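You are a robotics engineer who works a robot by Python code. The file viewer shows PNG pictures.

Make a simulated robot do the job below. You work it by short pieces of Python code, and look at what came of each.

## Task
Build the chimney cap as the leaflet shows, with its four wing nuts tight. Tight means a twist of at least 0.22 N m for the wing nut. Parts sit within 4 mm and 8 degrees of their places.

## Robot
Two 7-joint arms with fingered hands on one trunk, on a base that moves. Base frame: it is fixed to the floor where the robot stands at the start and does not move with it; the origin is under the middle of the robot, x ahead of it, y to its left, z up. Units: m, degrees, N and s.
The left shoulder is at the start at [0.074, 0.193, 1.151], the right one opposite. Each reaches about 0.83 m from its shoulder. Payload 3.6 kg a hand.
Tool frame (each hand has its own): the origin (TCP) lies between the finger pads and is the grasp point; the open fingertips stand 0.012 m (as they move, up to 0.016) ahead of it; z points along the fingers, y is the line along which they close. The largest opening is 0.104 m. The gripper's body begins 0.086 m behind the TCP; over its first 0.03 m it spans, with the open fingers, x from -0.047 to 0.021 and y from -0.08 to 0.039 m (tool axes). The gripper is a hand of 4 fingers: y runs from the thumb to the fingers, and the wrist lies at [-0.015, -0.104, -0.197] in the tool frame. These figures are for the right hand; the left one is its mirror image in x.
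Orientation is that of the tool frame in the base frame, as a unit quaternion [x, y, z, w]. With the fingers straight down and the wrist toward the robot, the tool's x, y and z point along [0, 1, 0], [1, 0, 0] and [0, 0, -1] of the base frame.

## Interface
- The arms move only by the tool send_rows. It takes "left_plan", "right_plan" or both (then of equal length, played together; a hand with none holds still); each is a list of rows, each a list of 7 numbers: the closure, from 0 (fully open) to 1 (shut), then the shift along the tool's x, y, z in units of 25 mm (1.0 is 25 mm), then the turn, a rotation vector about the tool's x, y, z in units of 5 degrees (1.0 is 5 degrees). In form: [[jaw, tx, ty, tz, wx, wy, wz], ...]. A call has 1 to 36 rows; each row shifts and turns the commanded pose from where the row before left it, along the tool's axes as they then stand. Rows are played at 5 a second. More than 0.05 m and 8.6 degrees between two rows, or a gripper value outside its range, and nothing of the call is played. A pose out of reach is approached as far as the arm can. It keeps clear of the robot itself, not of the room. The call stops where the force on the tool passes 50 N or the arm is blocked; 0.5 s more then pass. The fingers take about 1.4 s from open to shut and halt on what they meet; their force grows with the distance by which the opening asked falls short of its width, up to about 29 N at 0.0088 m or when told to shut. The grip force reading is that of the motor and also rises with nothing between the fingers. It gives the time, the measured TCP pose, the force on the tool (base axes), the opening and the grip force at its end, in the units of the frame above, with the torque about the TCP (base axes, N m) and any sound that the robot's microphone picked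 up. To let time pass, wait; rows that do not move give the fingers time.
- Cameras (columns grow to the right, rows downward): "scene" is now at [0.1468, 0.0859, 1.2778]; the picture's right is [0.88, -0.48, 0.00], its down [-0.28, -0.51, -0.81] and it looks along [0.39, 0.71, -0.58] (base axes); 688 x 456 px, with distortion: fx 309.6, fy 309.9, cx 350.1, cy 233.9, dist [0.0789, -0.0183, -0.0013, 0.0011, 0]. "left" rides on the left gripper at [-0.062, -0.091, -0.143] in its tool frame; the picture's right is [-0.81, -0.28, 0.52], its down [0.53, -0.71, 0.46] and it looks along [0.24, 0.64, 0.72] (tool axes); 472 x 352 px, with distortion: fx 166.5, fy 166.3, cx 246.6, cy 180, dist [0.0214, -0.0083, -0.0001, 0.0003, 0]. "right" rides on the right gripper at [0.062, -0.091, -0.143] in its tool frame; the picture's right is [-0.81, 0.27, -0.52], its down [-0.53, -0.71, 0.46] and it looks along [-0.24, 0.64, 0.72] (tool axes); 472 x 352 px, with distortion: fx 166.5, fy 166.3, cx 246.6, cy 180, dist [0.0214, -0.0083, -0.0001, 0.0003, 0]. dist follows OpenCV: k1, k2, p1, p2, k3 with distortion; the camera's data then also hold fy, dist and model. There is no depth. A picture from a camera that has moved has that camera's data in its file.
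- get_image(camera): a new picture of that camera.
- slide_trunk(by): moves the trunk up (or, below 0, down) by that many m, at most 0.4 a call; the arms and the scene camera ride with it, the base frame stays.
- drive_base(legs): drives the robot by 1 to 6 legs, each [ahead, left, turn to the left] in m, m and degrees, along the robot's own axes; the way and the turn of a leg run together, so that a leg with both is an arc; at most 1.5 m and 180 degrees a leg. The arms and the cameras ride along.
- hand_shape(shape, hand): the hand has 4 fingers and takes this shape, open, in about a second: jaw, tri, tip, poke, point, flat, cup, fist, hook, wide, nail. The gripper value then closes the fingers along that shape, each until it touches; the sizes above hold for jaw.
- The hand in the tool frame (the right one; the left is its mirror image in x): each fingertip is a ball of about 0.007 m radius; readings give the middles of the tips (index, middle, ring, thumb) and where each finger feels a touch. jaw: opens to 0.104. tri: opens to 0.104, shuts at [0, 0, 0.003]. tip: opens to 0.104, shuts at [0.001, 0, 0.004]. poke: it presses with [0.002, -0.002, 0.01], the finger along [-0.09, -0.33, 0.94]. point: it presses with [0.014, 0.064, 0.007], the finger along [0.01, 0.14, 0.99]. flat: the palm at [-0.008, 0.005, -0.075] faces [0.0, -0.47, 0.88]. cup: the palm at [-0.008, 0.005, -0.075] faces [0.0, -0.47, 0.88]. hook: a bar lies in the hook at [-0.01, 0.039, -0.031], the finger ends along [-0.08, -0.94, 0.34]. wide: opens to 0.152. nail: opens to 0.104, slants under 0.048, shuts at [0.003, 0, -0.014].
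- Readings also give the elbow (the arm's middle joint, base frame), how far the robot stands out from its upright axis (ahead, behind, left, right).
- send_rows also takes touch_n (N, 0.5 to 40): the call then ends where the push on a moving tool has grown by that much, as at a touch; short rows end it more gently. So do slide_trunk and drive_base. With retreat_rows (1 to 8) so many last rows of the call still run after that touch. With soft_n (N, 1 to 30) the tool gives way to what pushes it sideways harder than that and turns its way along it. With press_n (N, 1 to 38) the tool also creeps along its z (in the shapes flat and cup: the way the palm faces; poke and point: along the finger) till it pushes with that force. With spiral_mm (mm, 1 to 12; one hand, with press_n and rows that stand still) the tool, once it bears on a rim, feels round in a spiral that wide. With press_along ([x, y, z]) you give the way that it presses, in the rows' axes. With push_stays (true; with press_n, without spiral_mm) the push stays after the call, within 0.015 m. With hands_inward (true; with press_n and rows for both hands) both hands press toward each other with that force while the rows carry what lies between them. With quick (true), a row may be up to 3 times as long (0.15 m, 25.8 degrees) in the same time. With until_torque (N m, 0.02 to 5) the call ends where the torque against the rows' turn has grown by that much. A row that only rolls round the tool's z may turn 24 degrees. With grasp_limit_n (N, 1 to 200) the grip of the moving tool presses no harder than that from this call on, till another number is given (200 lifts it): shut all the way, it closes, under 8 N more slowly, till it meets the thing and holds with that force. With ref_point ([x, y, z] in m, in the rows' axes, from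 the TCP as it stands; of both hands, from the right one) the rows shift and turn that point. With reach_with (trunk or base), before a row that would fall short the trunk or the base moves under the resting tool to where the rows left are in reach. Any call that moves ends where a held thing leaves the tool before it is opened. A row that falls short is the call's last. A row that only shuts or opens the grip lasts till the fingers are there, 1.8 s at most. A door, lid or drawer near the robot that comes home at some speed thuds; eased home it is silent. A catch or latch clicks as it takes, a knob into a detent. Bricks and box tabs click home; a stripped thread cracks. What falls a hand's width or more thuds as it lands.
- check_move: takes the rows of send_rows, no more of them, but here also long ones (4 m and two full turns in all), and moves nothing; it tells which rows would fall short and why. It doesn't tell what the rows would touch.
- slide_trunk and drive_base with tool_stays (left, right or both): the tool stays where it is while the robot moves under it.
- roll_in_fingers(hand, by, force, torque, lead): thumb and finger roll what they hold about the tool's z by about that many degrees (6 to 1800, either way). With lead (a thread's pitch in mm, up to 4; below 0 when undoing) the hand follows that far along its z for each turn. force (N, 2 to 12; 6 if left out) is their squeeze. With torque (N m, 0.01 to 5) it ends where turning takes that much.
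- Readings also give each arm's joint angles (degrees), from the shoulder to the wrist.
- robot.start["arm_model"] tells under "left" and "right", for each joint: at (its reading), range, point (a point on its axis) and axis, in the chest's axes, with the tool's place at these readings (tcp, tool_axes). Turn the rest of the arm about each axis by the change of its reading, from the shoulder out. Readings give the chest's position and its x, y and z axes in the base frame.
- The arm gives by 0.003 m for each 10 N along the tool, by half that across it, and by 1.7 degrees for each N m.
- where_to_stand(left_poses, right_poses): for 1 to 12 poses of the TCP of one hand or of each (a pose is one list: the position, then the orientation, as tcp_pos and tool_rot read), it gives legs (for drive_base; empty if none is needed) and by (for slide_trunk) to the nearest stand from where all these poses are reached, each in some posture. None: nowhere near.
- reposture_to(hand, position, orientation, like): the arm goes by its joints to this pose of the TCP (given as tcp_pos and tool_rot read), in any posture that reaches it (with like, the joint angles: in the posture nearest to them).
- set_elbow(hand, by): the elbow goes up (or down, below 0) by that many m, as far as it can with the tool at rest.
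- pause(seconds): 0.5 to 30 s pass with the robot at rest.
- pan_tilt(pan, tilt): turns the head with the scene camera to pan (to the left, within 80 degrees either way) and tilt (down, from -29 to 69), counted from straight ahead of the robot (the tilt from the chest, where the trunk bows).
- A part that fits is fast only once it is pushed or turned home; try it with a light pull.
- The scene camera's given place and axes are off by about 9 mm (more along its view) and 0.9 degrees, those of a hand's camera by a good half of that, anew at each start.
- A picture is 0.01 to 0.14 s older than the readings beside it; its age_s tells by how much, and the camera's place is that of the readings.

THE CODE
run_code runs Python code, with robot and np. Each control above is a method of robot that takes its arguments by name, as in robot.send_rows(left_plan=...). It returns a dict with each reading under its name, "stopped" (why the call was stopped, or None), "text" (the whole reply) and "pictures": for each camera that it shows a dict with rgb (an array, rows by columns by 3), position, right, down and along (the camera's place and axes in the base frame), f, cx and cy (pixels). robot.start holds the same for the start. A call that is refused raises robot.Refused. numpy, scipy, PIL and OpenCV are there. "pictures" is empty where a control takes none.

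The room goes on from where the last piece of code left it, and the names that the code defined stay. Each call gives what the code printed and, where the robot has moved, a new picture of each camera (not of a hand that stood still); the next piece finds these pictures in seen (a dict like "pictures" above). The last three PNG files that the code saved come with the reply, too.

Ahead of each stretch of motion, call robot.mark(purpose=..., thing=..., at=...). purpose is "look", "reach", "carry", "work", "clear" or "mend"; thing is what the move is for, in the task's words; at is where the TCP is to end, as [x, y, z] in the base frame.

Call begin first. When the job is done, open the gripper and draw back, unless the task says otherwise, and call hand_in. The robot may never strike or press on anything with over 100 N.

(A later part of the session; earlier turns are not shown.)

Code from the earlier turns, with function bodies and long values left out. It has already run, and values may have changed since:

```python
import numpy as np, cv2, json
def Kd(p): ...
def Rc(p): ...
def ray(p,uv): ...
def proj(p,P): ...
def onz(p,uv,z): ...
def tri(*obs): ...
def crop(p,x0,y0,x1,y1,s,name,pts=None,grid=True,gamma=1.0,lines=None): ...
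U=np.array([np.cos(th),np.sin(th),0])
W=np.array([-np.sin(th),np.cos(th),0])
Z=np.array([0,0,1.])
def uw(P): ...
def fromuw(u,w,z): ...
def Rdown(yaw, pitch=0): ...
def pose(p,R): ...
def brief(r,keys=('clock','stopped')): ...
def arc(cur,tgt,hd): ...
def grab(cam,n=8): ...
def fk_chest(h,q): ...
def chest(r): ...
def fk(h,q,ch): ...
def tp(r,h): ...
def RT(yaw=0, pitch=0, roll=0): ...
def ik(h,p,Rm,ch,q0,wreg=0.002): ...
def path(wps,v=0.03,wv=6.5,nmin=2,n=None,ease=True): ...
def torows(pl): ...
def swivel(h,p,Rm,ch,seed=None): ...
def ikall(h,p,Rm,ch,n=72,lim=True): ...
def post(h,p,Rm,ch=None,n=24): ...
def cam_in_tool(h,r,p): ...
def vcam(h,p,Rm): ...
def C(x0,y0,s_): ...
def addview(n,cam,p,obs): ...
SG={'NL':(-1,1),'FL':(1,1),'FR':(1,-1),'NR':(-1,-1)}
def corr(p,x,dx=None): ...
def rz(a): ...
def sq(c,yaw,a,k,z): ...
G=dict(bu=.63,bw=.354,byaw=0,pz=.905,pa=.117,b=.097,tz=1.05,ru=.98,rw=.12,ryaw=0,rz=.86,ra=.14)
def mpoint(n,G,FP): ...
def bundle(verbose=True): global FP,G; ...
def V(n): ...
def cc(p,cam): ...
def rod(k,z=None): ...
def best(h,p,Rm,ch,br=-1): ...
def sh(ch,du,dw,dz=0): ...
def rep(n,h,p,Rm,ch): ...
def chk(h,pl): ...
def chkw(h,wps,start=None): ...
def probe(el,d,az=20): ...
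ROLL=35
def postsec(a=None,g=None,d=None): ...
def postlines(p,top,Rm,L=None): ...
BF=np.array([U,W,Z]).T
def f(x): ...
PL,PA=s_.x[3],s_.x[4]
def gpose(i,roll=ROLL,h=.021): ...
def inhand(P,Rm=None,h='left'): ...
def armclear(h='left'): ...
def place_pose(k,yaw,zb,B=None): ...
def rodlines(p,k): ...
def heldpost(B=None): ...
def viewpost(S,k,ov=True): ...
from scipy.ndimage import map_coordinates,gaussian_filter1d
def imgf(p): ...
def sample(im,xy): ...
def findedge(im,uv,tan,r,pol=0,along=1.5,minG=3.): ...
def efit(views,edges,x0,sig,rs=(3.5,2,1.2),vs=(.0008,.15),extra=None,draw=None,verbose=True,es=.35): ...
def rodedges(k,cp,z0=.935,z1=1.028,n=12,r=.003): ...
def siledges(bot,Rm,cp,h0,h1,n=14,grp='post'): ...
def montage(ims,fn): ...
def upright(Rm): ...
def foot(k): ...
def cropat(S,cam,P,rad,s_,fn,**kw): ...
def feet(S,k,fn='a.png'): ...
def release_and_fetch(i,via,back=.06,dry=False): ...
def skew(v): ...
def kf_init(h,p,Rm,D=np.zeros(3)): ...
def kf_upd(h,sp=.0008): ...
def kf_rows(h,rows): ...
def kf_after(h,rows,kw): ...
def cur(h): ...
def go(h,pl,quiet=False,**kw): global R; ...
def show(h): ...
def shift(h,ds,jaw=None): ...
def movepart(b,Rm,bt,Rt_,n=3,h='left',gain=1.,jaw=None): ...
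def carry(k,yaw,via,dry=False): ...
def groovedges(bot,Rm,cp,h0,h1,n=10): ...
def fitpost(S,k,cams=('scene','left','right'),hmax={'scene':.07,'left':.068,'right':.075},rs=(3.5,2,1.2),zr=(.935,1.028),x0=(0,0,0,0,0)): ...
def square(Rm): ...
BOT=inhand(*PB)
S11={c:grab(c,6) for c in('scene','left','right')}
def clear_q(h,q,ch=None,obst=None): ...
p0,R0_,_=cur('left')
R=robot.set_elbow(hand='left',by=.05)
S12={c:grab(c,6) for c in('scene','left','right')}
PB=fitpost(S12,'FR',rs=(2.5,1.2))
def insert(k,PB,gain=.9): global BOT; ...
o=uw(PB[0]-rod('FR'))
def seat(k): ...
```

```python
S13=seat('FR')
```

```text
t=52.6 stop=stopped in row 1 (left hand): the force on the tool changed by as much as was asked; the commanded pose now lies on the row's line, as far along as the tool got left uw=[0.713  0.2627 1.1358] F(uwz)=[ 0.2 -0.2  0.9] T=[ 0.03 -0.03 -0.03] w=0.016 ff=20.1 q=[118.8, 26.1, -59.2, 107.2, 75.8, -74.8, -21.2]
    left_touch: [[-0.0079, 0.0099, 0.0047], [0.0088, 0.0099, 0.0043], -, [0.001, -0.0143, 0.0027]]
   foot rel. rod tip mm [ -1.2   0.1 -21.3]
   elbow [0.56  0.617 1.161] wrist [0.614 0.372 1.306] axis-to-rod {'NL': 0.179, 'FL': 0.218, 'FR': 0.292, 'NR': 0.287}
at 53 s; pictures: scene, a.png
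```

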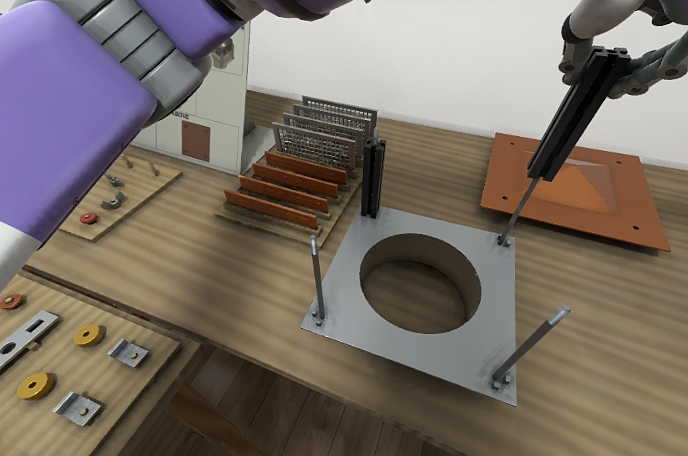

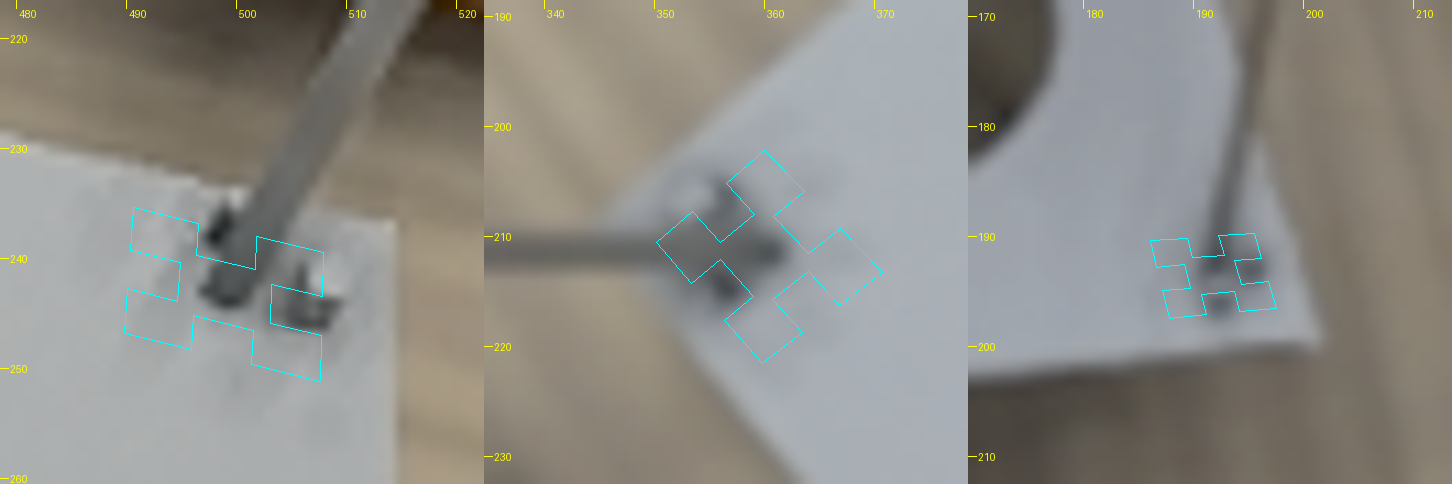

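```python
PB=fitpost(S13,'FR',rs=(2.5,1.2),zr=(.935,1.015))
```

```text
scene rms 0.32 0.07(12) -0.02(14) -0.03(9) 0.05(10) 0.00(10) 0.08(10) dv [-0.1 -0.1  0.1] [-0.   -0.02 -0.02]
   left rms 0.12 -0.02(14) -0.04(14) -0.02(11) 0.08(11) dv [-0.   0.4  0. ] [-0.05  0.    0.02]
   right rms 0.19 -0.06(14) -0.00(14) 0.02(12) 0.03(12) dv [0.1 0.1 0. ] [-0.01  0.04 -0.02]
   dil {('left', 'post'): 0.23, ('left', 'rodFR'): -0.16, ('right', 'post'): -0.24, ('right', 'rodFR'): -0.08, ('scene', 'gr3'): 0.13, ('scene', 'post'): 0.28, ('scene', 'rodFR'): -0.21}
foot-rod mm [ -0.64   0.48 -21.33] sd [0.36 0.21] tilt(top toward u,w) deg [-0.44 -0.29] sd [0.37 0.22 0.63] yaw 0.1 vs kin [0.52 0.35]
at 53 s; pictures: a.png
```

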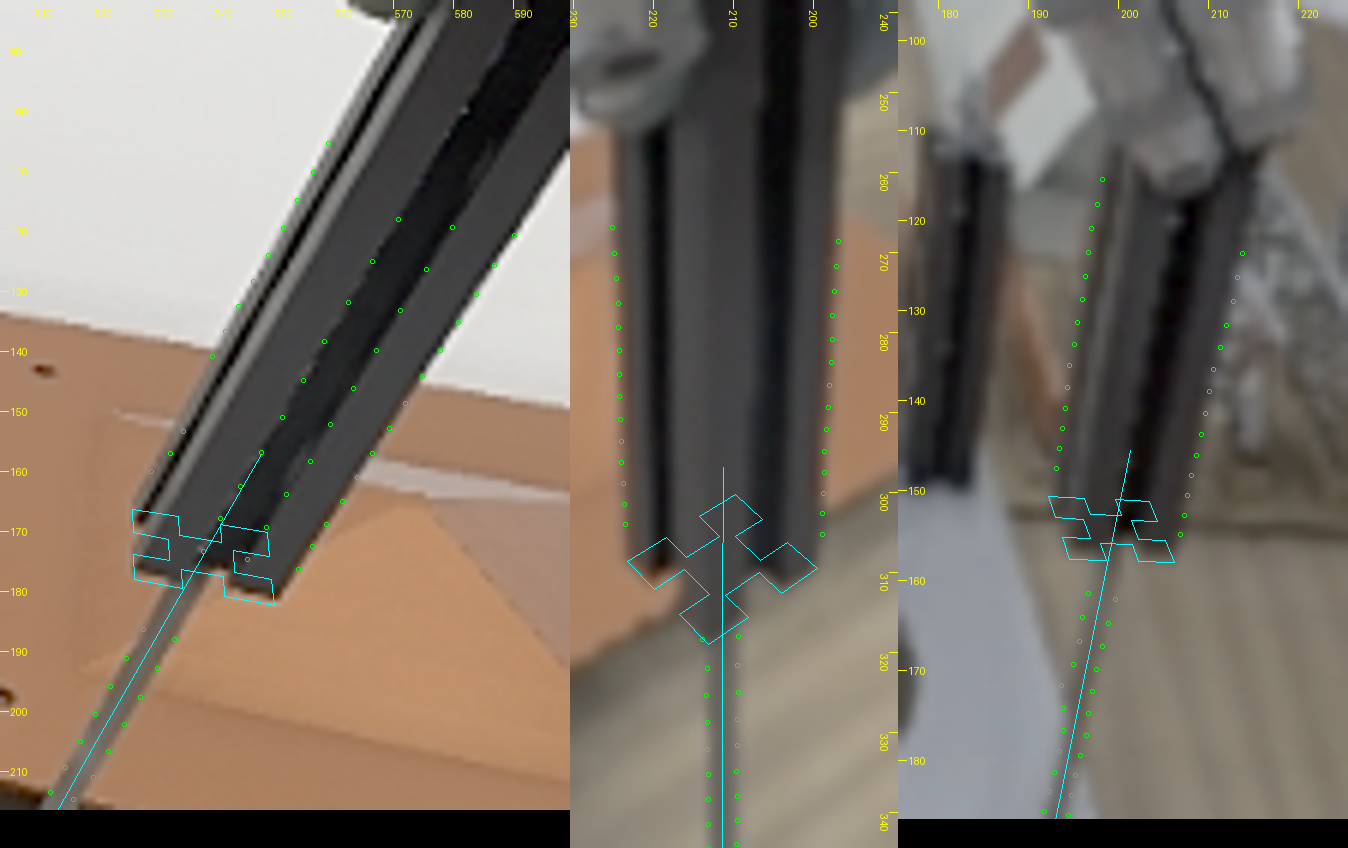

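```python
BOT=inhand(*PB)
robot.mark(purpose='work',thing='post 2',at=(cur('left')[0]-Z*.118).tolist())
go('left',shift('left',[(.0009,-.0005,.0008),(0,0,-.001),(0,0,-.003),(0,0,-.006)]+[(0,0,-.0125)]*8+[(0,0,-.004)]*4),touch_n=5);foot('FR');armclear()
S14={c:grab(c,4) for c in('scene','left','right')};feet(S14,'FR')
```

```text
t=58.9 stop=stopped in row 16 (left hand): the force on the tool changed by as much as was asked; the commanded pose now lies on the row's line, as far along as the tool got left uw=[0.715  0.2624 1.0174] F(uwz)=[-0.2 -0.   0.3] T=[0.03 0.04 0.  ] w=0.0155 ff=20.3 q=[104.4, 29.8, -65.3, 114.2, 62.0, -66.0, -20.2]
    left_touch: [[-0.01, 0.01, 0.0045], [0.0087, 0.0101, 0.0037], -, [-0.0005, -0.0133, 0.0035]]
   foot rel. rod tip mm [   1.3    0.1 -139.7]
   elbow [0.546 0.634 1.088] wrist [0.616 0.371 1.187] axis-to-rod {'NL': 0.117, 'FL': 0.153, 'FR': 0.198, 'NR': 0.196}
at 59 s; pictures: scene, left, a.png
```

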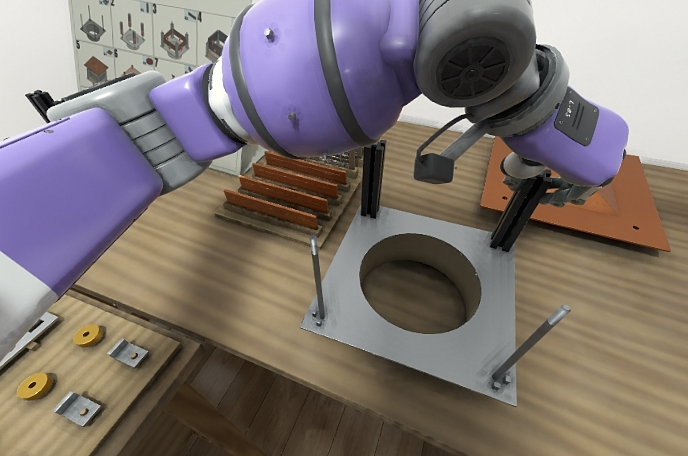

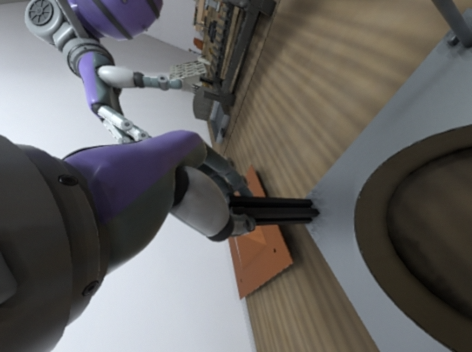

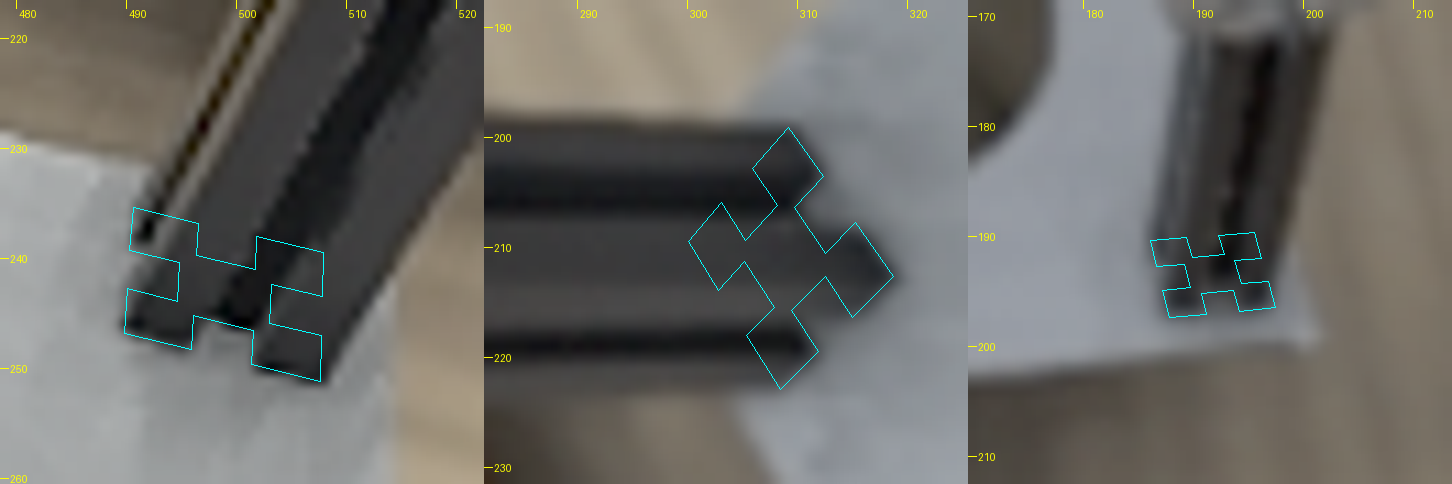

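```python
POSTS=[fromuw(.7036,.8955+.0651*i,.9793) for i in range(4)]
S15=release_and_fetch(2,[(fromuw(.68,.45,1.13),RT(-70,0,ROLL)),(fromuw(.68,.75,1.10),RT(-25,0,ROLL))])
```

```text
30
   CHECK: every row is in reach
t=66.6 stop=None left uw=[0.7031 1.024  0.9599] F(uwz)=[ 0.5 -0.7 -0.3] T=[ 0.06  0.   -0.02] w=0.0399 ff=0.0 q=[87.2, 83.1, -56.5, 66.3, 64.7, -44.7, -20.3]
   elbow [0.331 0.813 1.135] wrist [0.598 0.925 1.133] axis-to-rod {'NL': 0.279, 'FL': 0.455, 'FR': 0.522, 'NR': 0.375}
err [-0.5  0.  -0.9] [-0.1  -0.07  0.18]
at 67 s; pictures: scene, left, a.png
```

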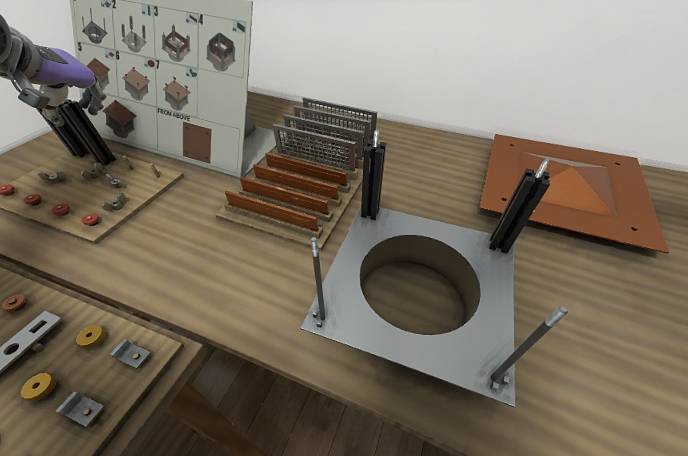

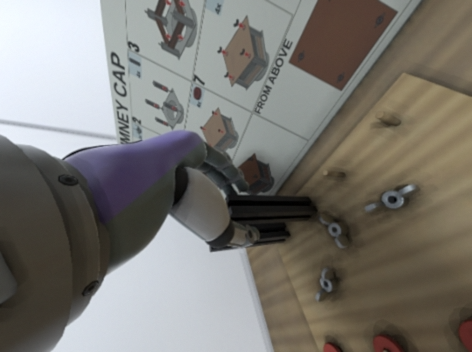

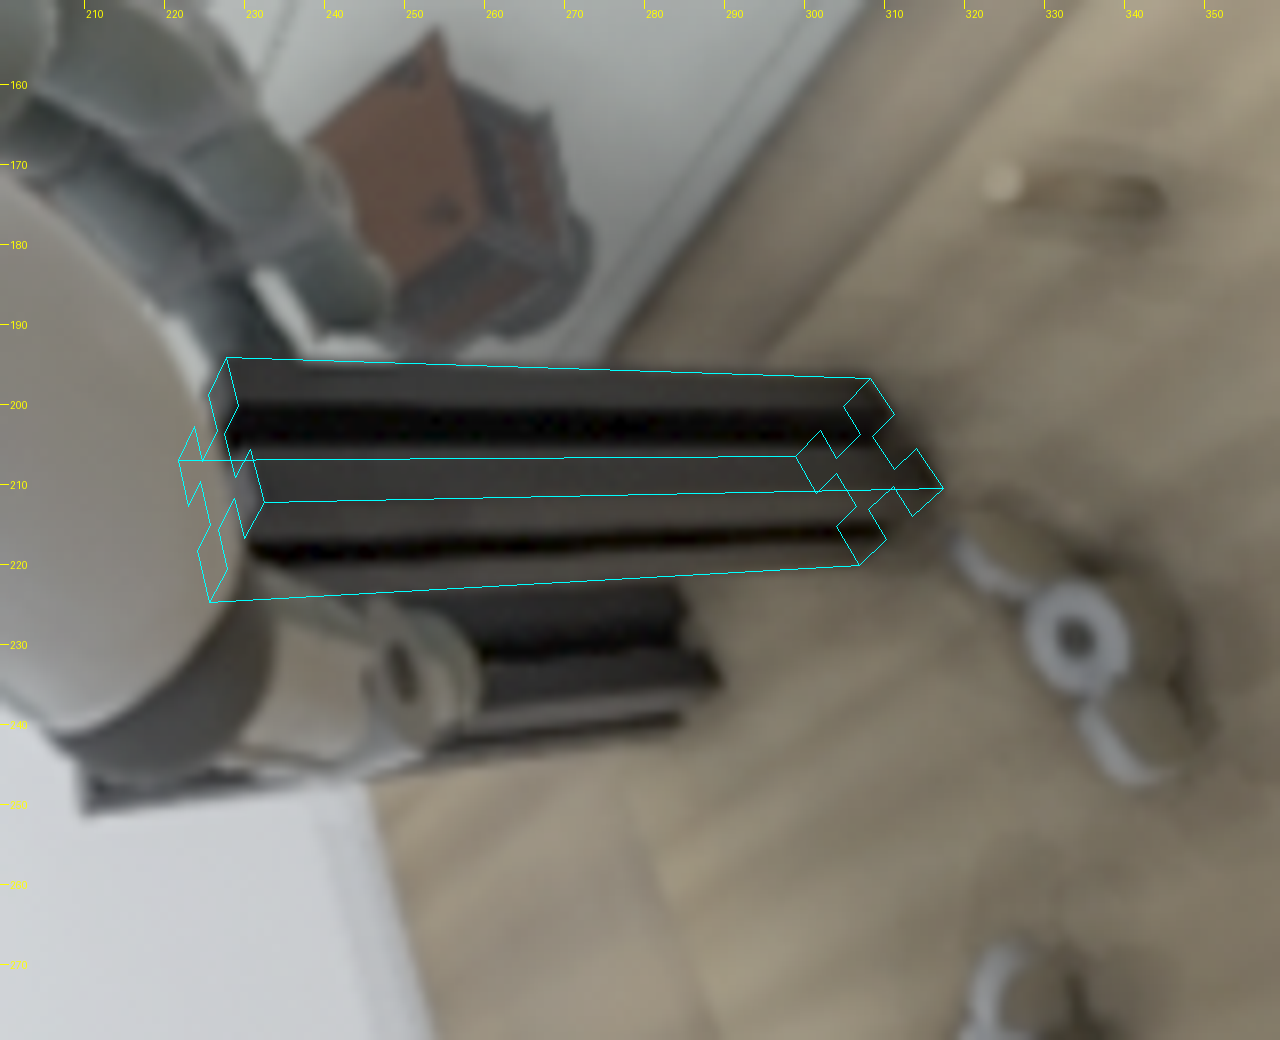

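```python
go('left',[[1,0,0,0,0,0,0]])
PG,RG=gpose(2)
BOT=(RG.T@(POSTS[2]-Z*PL-cur('left')[0]),RG.T@BF);BOT[0][1]=-.0012;print(BOT[0])
pl=carry('NR',-180,[(fromuw(.68,.88,1.11),RT(-25,0,ROLL)),(fromuw(.66,.62,1.19),RT(-85,0,ROLL)),(fromuw(.58,.38,1.19),RT(-150,0,ROLL))])
print(chest(R)[0],uw(chest(R)[0]))
```

```text
t=67.9 stop=None left uw=[0.7031 1.0241 0.9603] F(uwz)=[-0.1 -0.3 -0.2] T=[-0.01  0.    0.  ] w=0.0176 ff=20.2 q=[87.1, 83.2, -56.5, 66.4, 64.6, -44.7, -20.2]
    left_mean force: [0.16, 0.05, 0.25]
    left_touch: [[-0.0084, 0.0119, 0.0044], [0.0098, 0.0119, 0.0043], -, [0.0002, -0.0121, 0.0031]]
[-0.0558 -0.0012  0.0826]
34
   CHECK: every row is in reach
[0.1353 0.3759 1.1637] [0.2465 0.3144 1.1637]
at 68 s; pictures: scene, left
```

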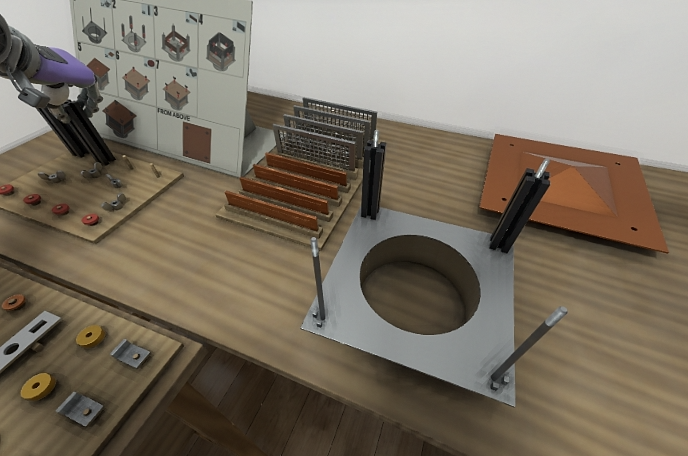

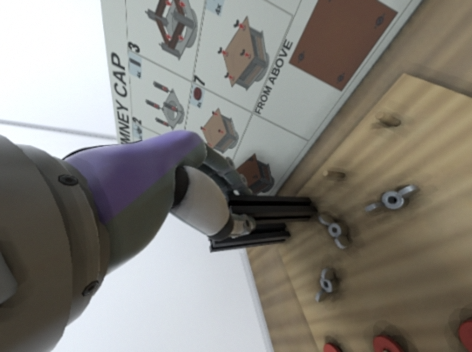

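```python
robot.mark(purpose='carry',thing='post 3',at=pl[-1][0].tolist())
go('left',pl);armclear()
S16={c:grab(c,6) for c in('scene','left','right')}
PB=fitpost(S16,'NR',hmax={'scene':.06,'left':.068,'right':.075})
```

```text
t=74.9 stop=None left uw=[0.5268 0.2587 1.1632] F(uwz)=[ 0.5  1.4 -1.7] T=[0.02 0.   0.  ] w=0.016 ff=19.9 q=[116.4, 18.9, -50.3, 100.8, 134.5, -95.1, -90.5]
    left_touch: [[-0.0093, 0.0113, 0.0038], [0.0076, 0.0117, 0.003], -, [-0.0001, -0.0122, 0.0032]]
   elbow [0.571 0.582 1.151] wrist [0.626 0.363 1.333] axis-to-rod {'NL': 0.154, 'FL': 0.203, 'FR': 0.298, 'NR': 0.293}
   scene rms 0.28 0.13(1) 0.07(14) -0.04(12) -0.04(12) - 0.20(4) dv [-0.1 -0.1 -0. ] [-0.03 -0.01 -0.02]
   left rms 0.17 0.13(14) 0.04(14) -0.08(12) -0.03(12) dv [ 0.  -0.2  0.1] [-0.04  0.02  0.21]
   right rms 0.35 0.04(14) 0.07(12) -0.37(5) -0.11(8) dv [ 1.4 -0.2  1. ] [-1.57  0.05  0.67]
   dil {('left', 'post'): 0.45, ('left', 'rodNR'): -0.12, ('right', 'post'): -0.22, ('right', 'rodNR'): -0.11, ('scene', 'gr0'): 0.16, ('scene', 'post'): -1.53, ('scene', 'rodNR'): -0.17}
foot-rod mm [2.42 0.92 8.39] sd [0.28 0.29] tilt(top toward u,w) deg [-0.15  1.  ] sd [0.25 0.33 1.29] yaw -7.4 vs kin [ 1.6  -0.97]
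at 75 s; pictures: scene, left, a.png
```

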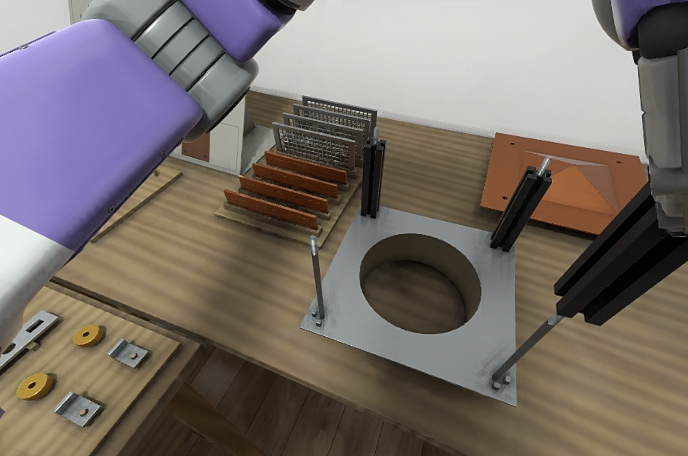

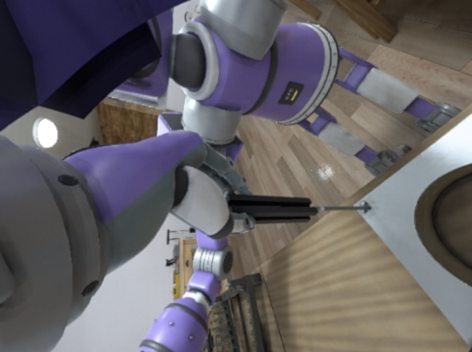

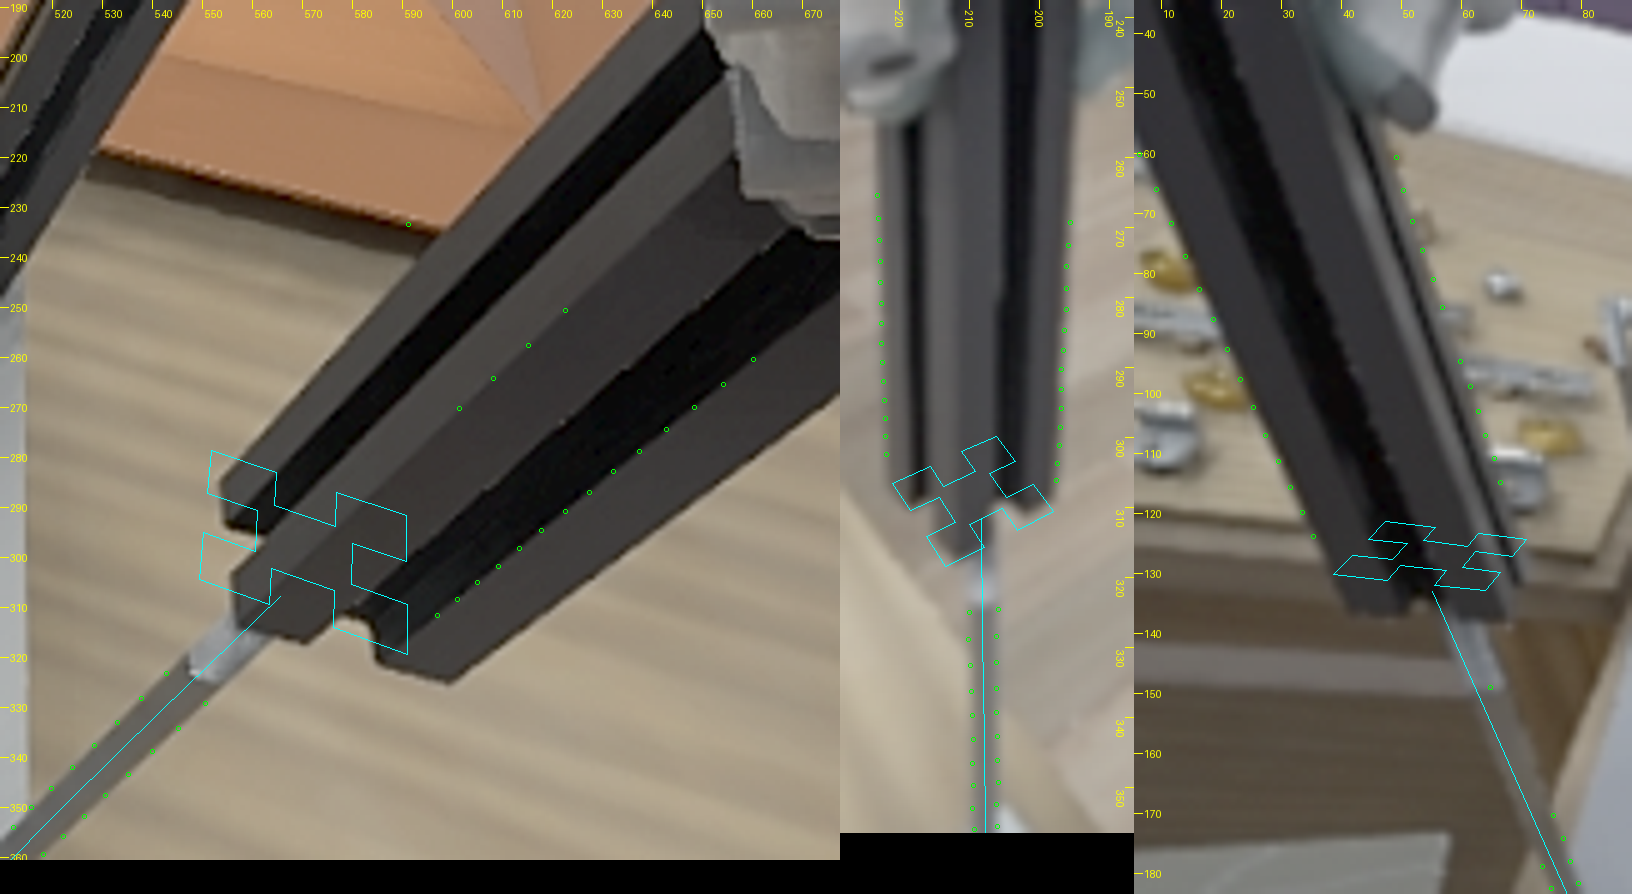

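```python
def rodedges(k,cp,z0=.935,z1=1.028,n=12,r=.003):
    a,b=rod(k,z0),rod(k,z1);d=np.cross(Z,a-cp);d/=np.linalg.norm(d)
    return [(a+d*r*s,b+d*r*s,n,-d*s,0,'rod'+k) for s in(1,-1)]
top,Rm=heldpost();b0=top-Rm[:,2]*PL;ps=cc(S16['scene'],'scene')
cs=[onz(ps,uv,b0[2]) for uv in[(599,325),(552.8,285)]];x0=uw(np.mean(cs,0)-b0);print(x0,uw(b0-rod('NR')))
PB=fitpost(S16,'NR',hmax={'scene':.06,'left':.068,'right':.075},x0=(x0[0],x0[1],0,0,0),rs=(4,2.5,1.2))
```

```text
[-0.0022 -0.0033  0.    ] [0.0008 0.0019 0.0084]
   scene rms 0.11 0.07(13) -0.03(14) -0.04(12) 0.06(12) -0.08(10) 0.09(10) dv [ 0.1 -0.4  0.4] [-0.06  0.04 -0.08]
   left rms 0.12 0.05(14) 0.02(14) -0.03(12) 0.08(12) dv [-0.   0.3  0. ] [-0.06  0.    0.05]
   right rms 0.28 0.02(14) -0.06(11) 0.13(12) -0.02(12) dv [-0.1 -0.1  0. ] [ 0.04  0.03 -0.03]
   dil {('left', 'post'): 0.37, ('left', 'rodNR'): -0.12, ('right', 'post'): 0.49, ('right', 'rodNR'): -0.13, ('scene', 'gr0'): 0.41, ('scene', 'post'): 0.73, ('scene', 'rodNR'): -0.19}
foot-rod mm [ 0.56 -2.79  8.39] sd [0.21 0.19] tilt(top toward u,w) deg [-0.86  0.53] sd [0.19 0.18 0.42] yaw 1.8 vs kin [-0.26 -4.68]
at 75 s; pictures: a.png
```

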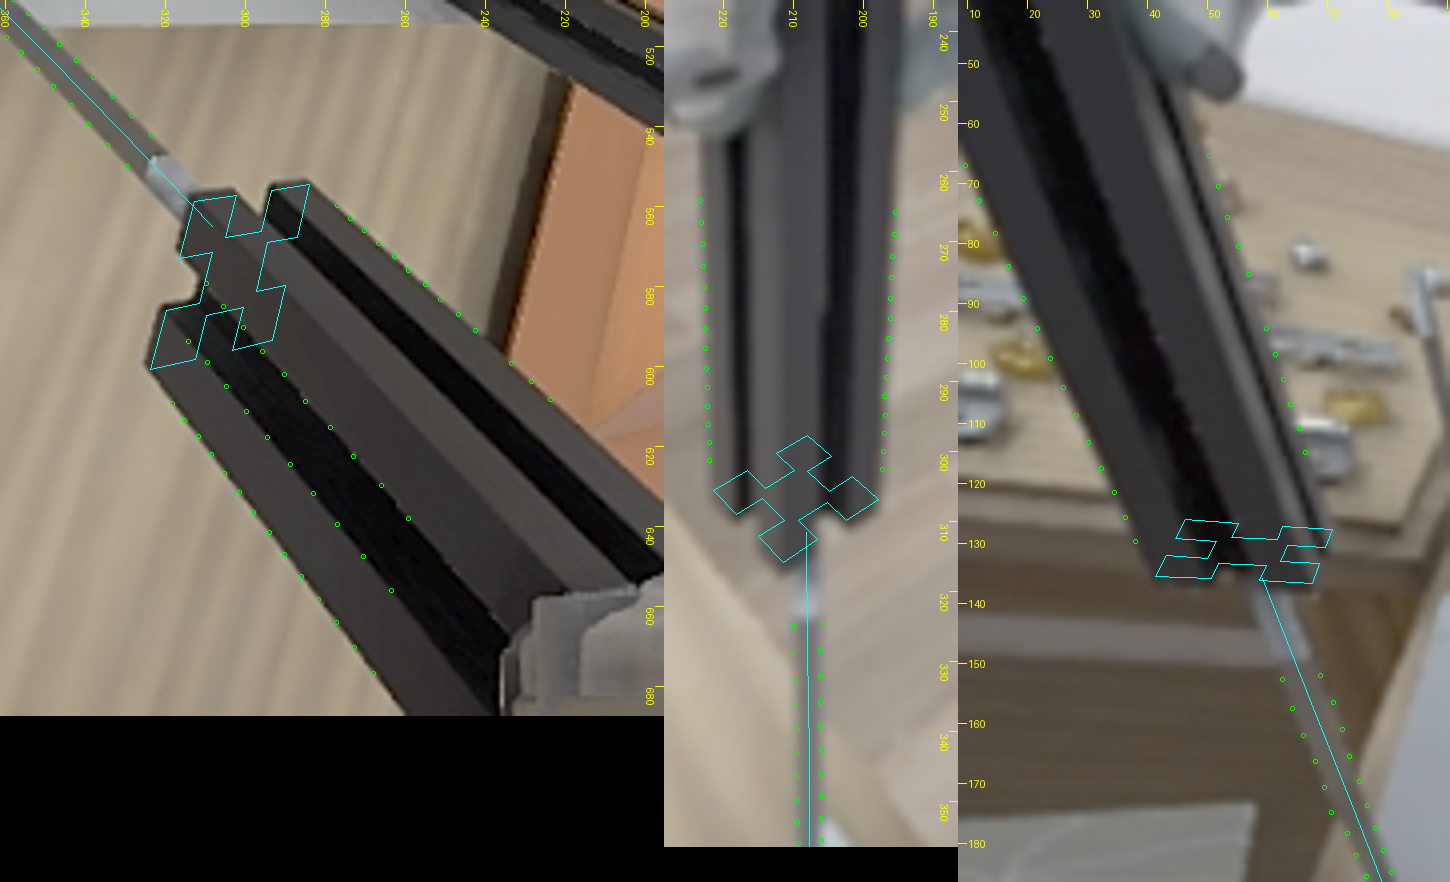

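```python
PA=.0118
BOT=inhand(*PB)
go('left',movepart(*PB,rod('NR',1.0585),square(PB[1]),n=3,gain=.9))
S17={c:grab(c,6) for c in('scene','left','right')}
PB=fitpost(S17,'NR',hmax={'scene':.06,'left':.068,'right':.075},rs=(4,2.5,1.2))
```

```text
t=76.0 stop=None left uw=[0.5277 0.2581 1.1575] F(uwz)=[-1.1 -0.2 -1.2] T=[-0.01 -0.01  0.06] w=0.016 ff=20.6 q=[115.7, 18.4, -50.5, 99.7, 134.8, -96.4, -91.8]
    left_touch: [[-0.0088, 0.0122, 0.0042], [0.0082, 0.0127, 0.0034], -, [0.0009, -0.0119, 0.0028]]
   scene rms 0.13 0.00(12) - -0.03(12) 0.06(12) -0.01(10) -0.53(1) dv [-0.3 -0.2  0.2] [-0.1   0.03 -0.08]
   left rms 0.10 -0.00(14) -0.02(14) -0.02(12) 0.03(12) dv [ 0.   1.7 -0.2] [-0.05 -0.01 -0.1 ]
   right rms 0.34 -0.05(14) -0.12(12) 0.23(12) 0.05(11) dv [-0.3  0.  -0.2] [ 0.2   0.05 -0.12]
   dil {('left', 'post'): -0.12, ('left', 'rodNR'): -0.24, ('right', 'post'): 0.85, ('right', 'rodNR'): -0.16, ('scene', 'gr0'): -2.44, ('scene', 'post'): -0.03, ('scene', 'rodNR'): -0.18}
foot-rod mm [ 1.02 -1.97  2.68] sd [0.24 0.25] tilt(top toward u,w) deg [-0.15  0.47] sd [0.22 0.22 1.51] yaw 6.0 vs kin [1.15 1.29]
at 76 s; pictures: scene, left, a.png
```

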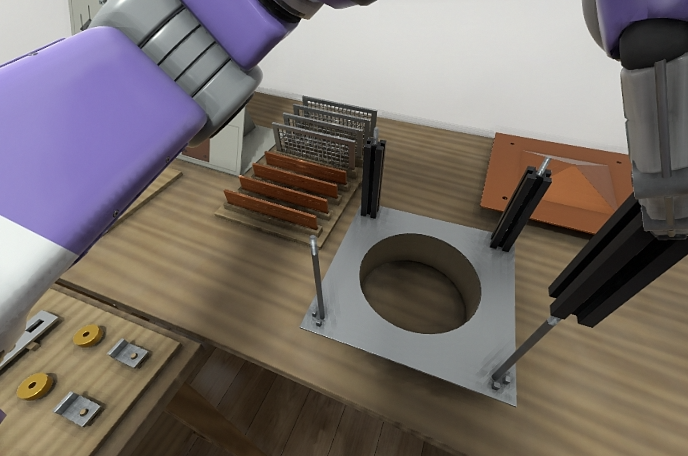

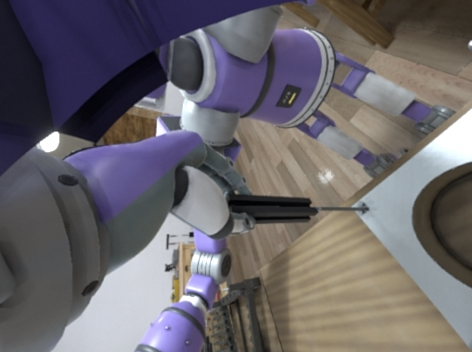

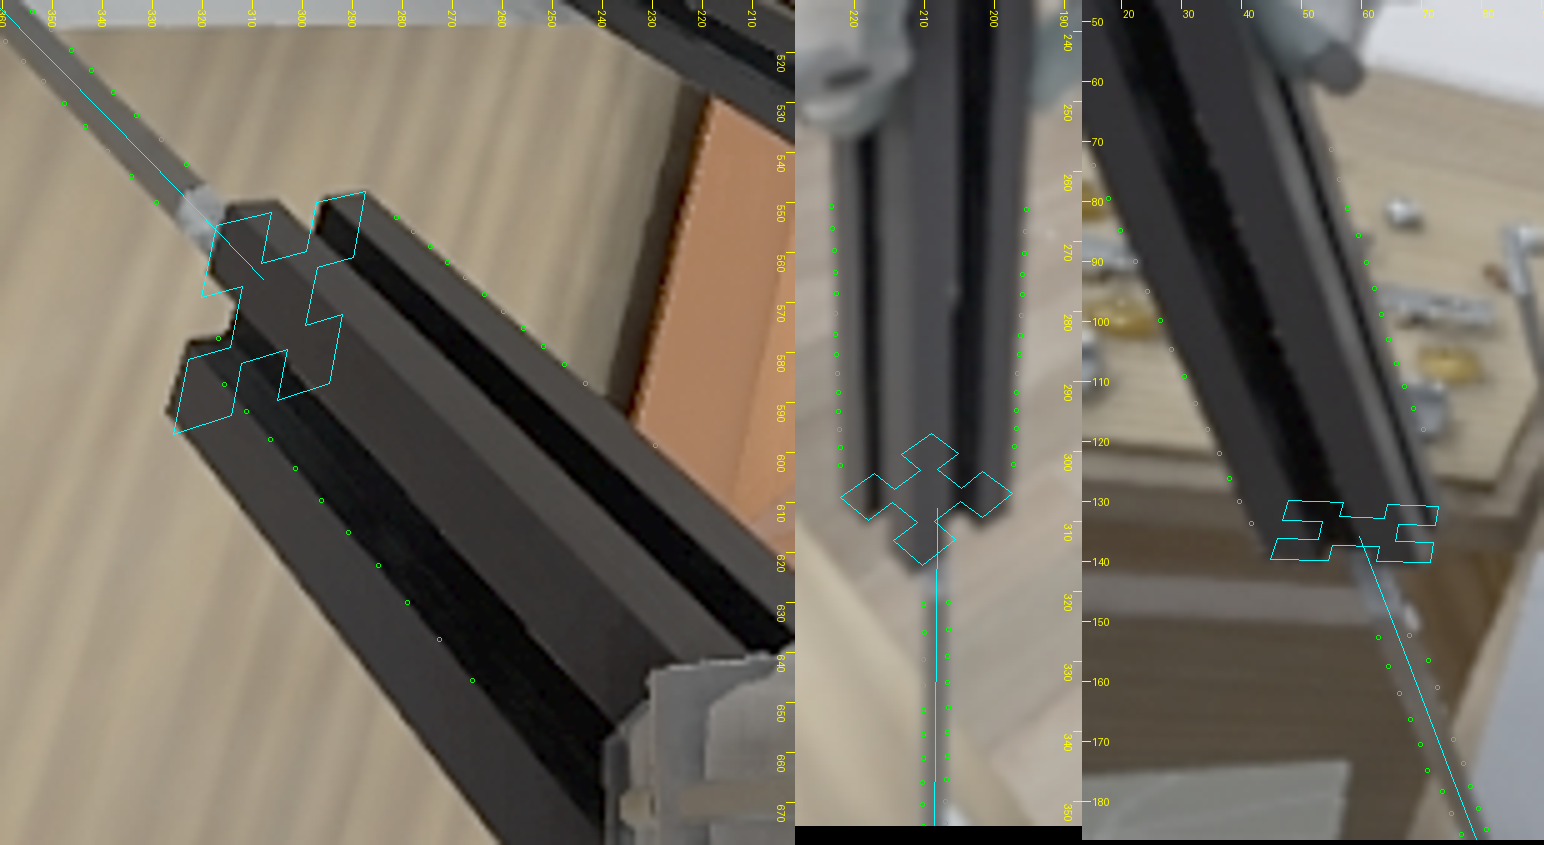

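```python
from scipy.ndimage import gaussian_filter
def escore(p,E,lum=None):
    lum=p.setdefault('_lum',gaussian_filter(imgf(p).mean(2),.8)) if '_lum' not in p else p['_lum']
    P=np.vstack([np.linspace(e[0],e[1],e[2]) for e in E]);I=np.vstack([np.tile(e[3],(e[2],1)) for e in E]);D=np.vstack([np.tile(e[1]-e[0],(e[2],1)) for e in E]);pol=np.concatenate([[e[4]]*e[2] for e in E])
    uv=proj(p,np.vstack([P,P+I*1e-3,P+D*1e-2]));n=len(P);a,b,t=uv[:n],uv[n:2*n]-uv[:n],uv[2*n:]-uv[:n]
    nr=np.c_[-t[:,1],t[:,0]];nr/=np.linalg.norm(nr,axis=1,keepdims=True);nr*=-np.sign((b*nr).sum(1))[:,None]
    g=lambda q:map_coordinates(lum,[q[:,1],q[:,0]],order=1,mode='nearest')
    d=g(a+nr*1.2)-g(a-nr*1.2);d=np.where(pol==0,abs(d),d*pol);return np.clip(d,-10,35).sum()
_fitpost=fitpost
def fitpost(S,k,hmax={'scene':.06,'left':.068,'right':.075},**kw):
    top,Rm=heldpost();b0=top-Rm[:,2]*PL;ps={c:cc(S[c],c) for c in('scene','left','right')}
    g=np.arange(-.006,.0061,.00075)
    sc=np.array([[sum(escore(ps[c],siledges(b0+U*a+W*b,Rm,ps[c]['position'],.006,.045)) for c in ps) for b in g] for a in g])
    i,j=np.unravel_index(sc.argmax(),sc.shape)
    return _fitpost(S,k,hmax=hmax,x0=(g[i],g[j],0,0,0),**kw)
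PB=fitpost(S17,'NR')
```

```text
scene rms 0.10 -0.05(13) 0.03(14) -0.02(12) -0.01(12) -0.06(10) 0.07(9) dv [-0.2 -0.2  0.1] [-0.09  0.01 -0.07]
   left rms 0.10 0.00(14) -0.01(14) -0.03(12) -0.03(12) dv [ 0.   1.4 -0.2] [-0.07 -0.01 -0.04]
   right rms 0.32 -0.01(14) -0.02(12) 0.12(12) 0.04(11) dv [-0.1  0.  -0.1] [ 0.06  0.04 -0.05]
   dil {('left', 'post'): -0.03, ('left', 'rodNR'): -0.23, ('right', 'post'): -0.1, ('right', 'rodNR'): -0.16, ('scene', 'gr0'): 0.39, ('scene', 'post'): -0.18, ('scene', 'rodNR'): -0.16}
foot-rod mm [ 1.25 -1.48  2.68] sd [0.21 0.18] tilt(top toward u,w) deg [-0.13  0.34] sd [0.2  0.18 0.4 ] yaw -0.3 vs kin [1.38 1.78]
at 76 s; pictures: a.png
```

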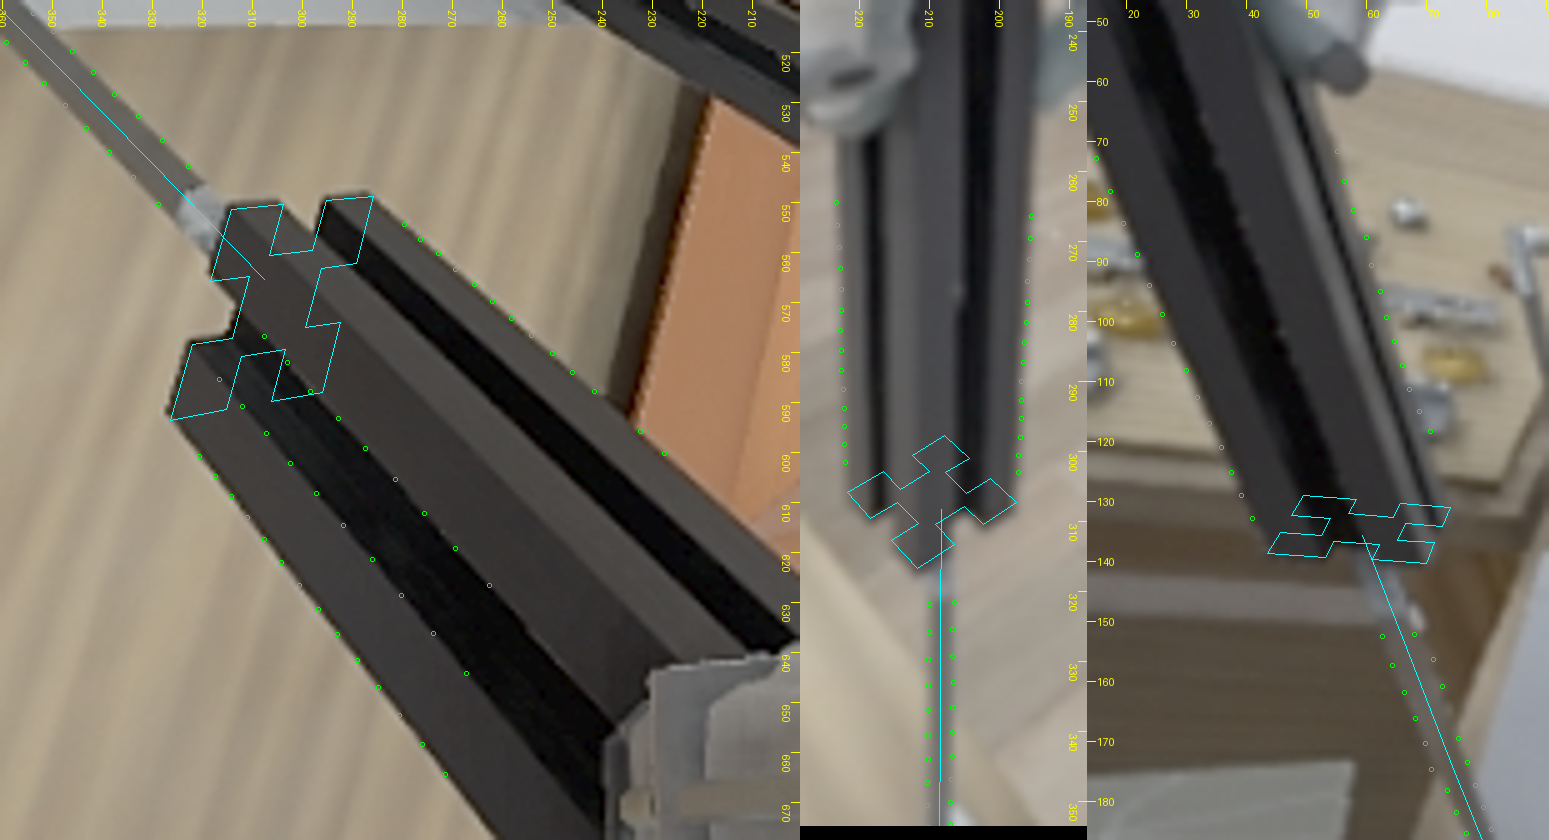

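```python
insert('NR',PB,gain=1.0)
S18={c:grab(c,6) for c in('scene','left','right')}
PB=fitpost(S18,'NR',zr=(.935,1.015))
```

```text
t=77.7 stop=None left uw=[0.5266 0.2602 1.1396] F(uwz)=[ 0.2 -0.5 -1.8] T=[-0.01  0.01 -0.01] w=0.016 ff=19.7 q=[113.1, 19.3, -50.9, 102.2, 133.2, -95.5, -92.4]
    left_touch: [[-0.0085, 0.0124, 0.0048], [0.0075, 0.0122, 0.0026], -, [0.0, -0.0122, 0.0032]]
   foot rel. rod tip mm [  0.4   0.6 -15.2]
   elbow [0.57  0.584 1.134] wrist [0.63  0.362 1.309] axis-to-rod {'NL': 0.148, 'FL': 0.19, 'FR': 0.28, 'NR': 0.279}
   scene rms 0.11 -0.03(14) 0.05(14) 0.01(12) -0.05(12) 0.01(10) 0.10(9) dv [-0.1  0.1 -0.1] [-0.02 -0.01 -0.  ]
   left rms 0.10 0.08(14) 0.05(14) -0.06(12) -0.05(12) dv [ 0. -0. -0.] [-0.06  0.03  0.22]
   right rms 0.25 0.06(14) 0.04(13) 0.04(12) -0.04(11) dv [ 0.4 -0.1  0.3] [-0.15 -0.02  0.14]
   dil {('left', 'post'): -0.01, ('left', 'rodNR'): -0.31, ('right', 'post'): -1.36, ('right', 'rodNR'): -0.14, ('scene', 'gr0'): 0.36, ('scene', 'post'): -0.21, ('scene', 'rodNR'): -0.16}
foot-rod mm [ -0.91  -0.4  -15.22] sd [0.22 0.19] tilt(top toward u,w) deg [-0.27  0.25] sd [0.21 0.19 0.41] yaw -0.3 vs kin [-1.34 -1.03]
at 78 s; pictures: scene, left, a.png
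```

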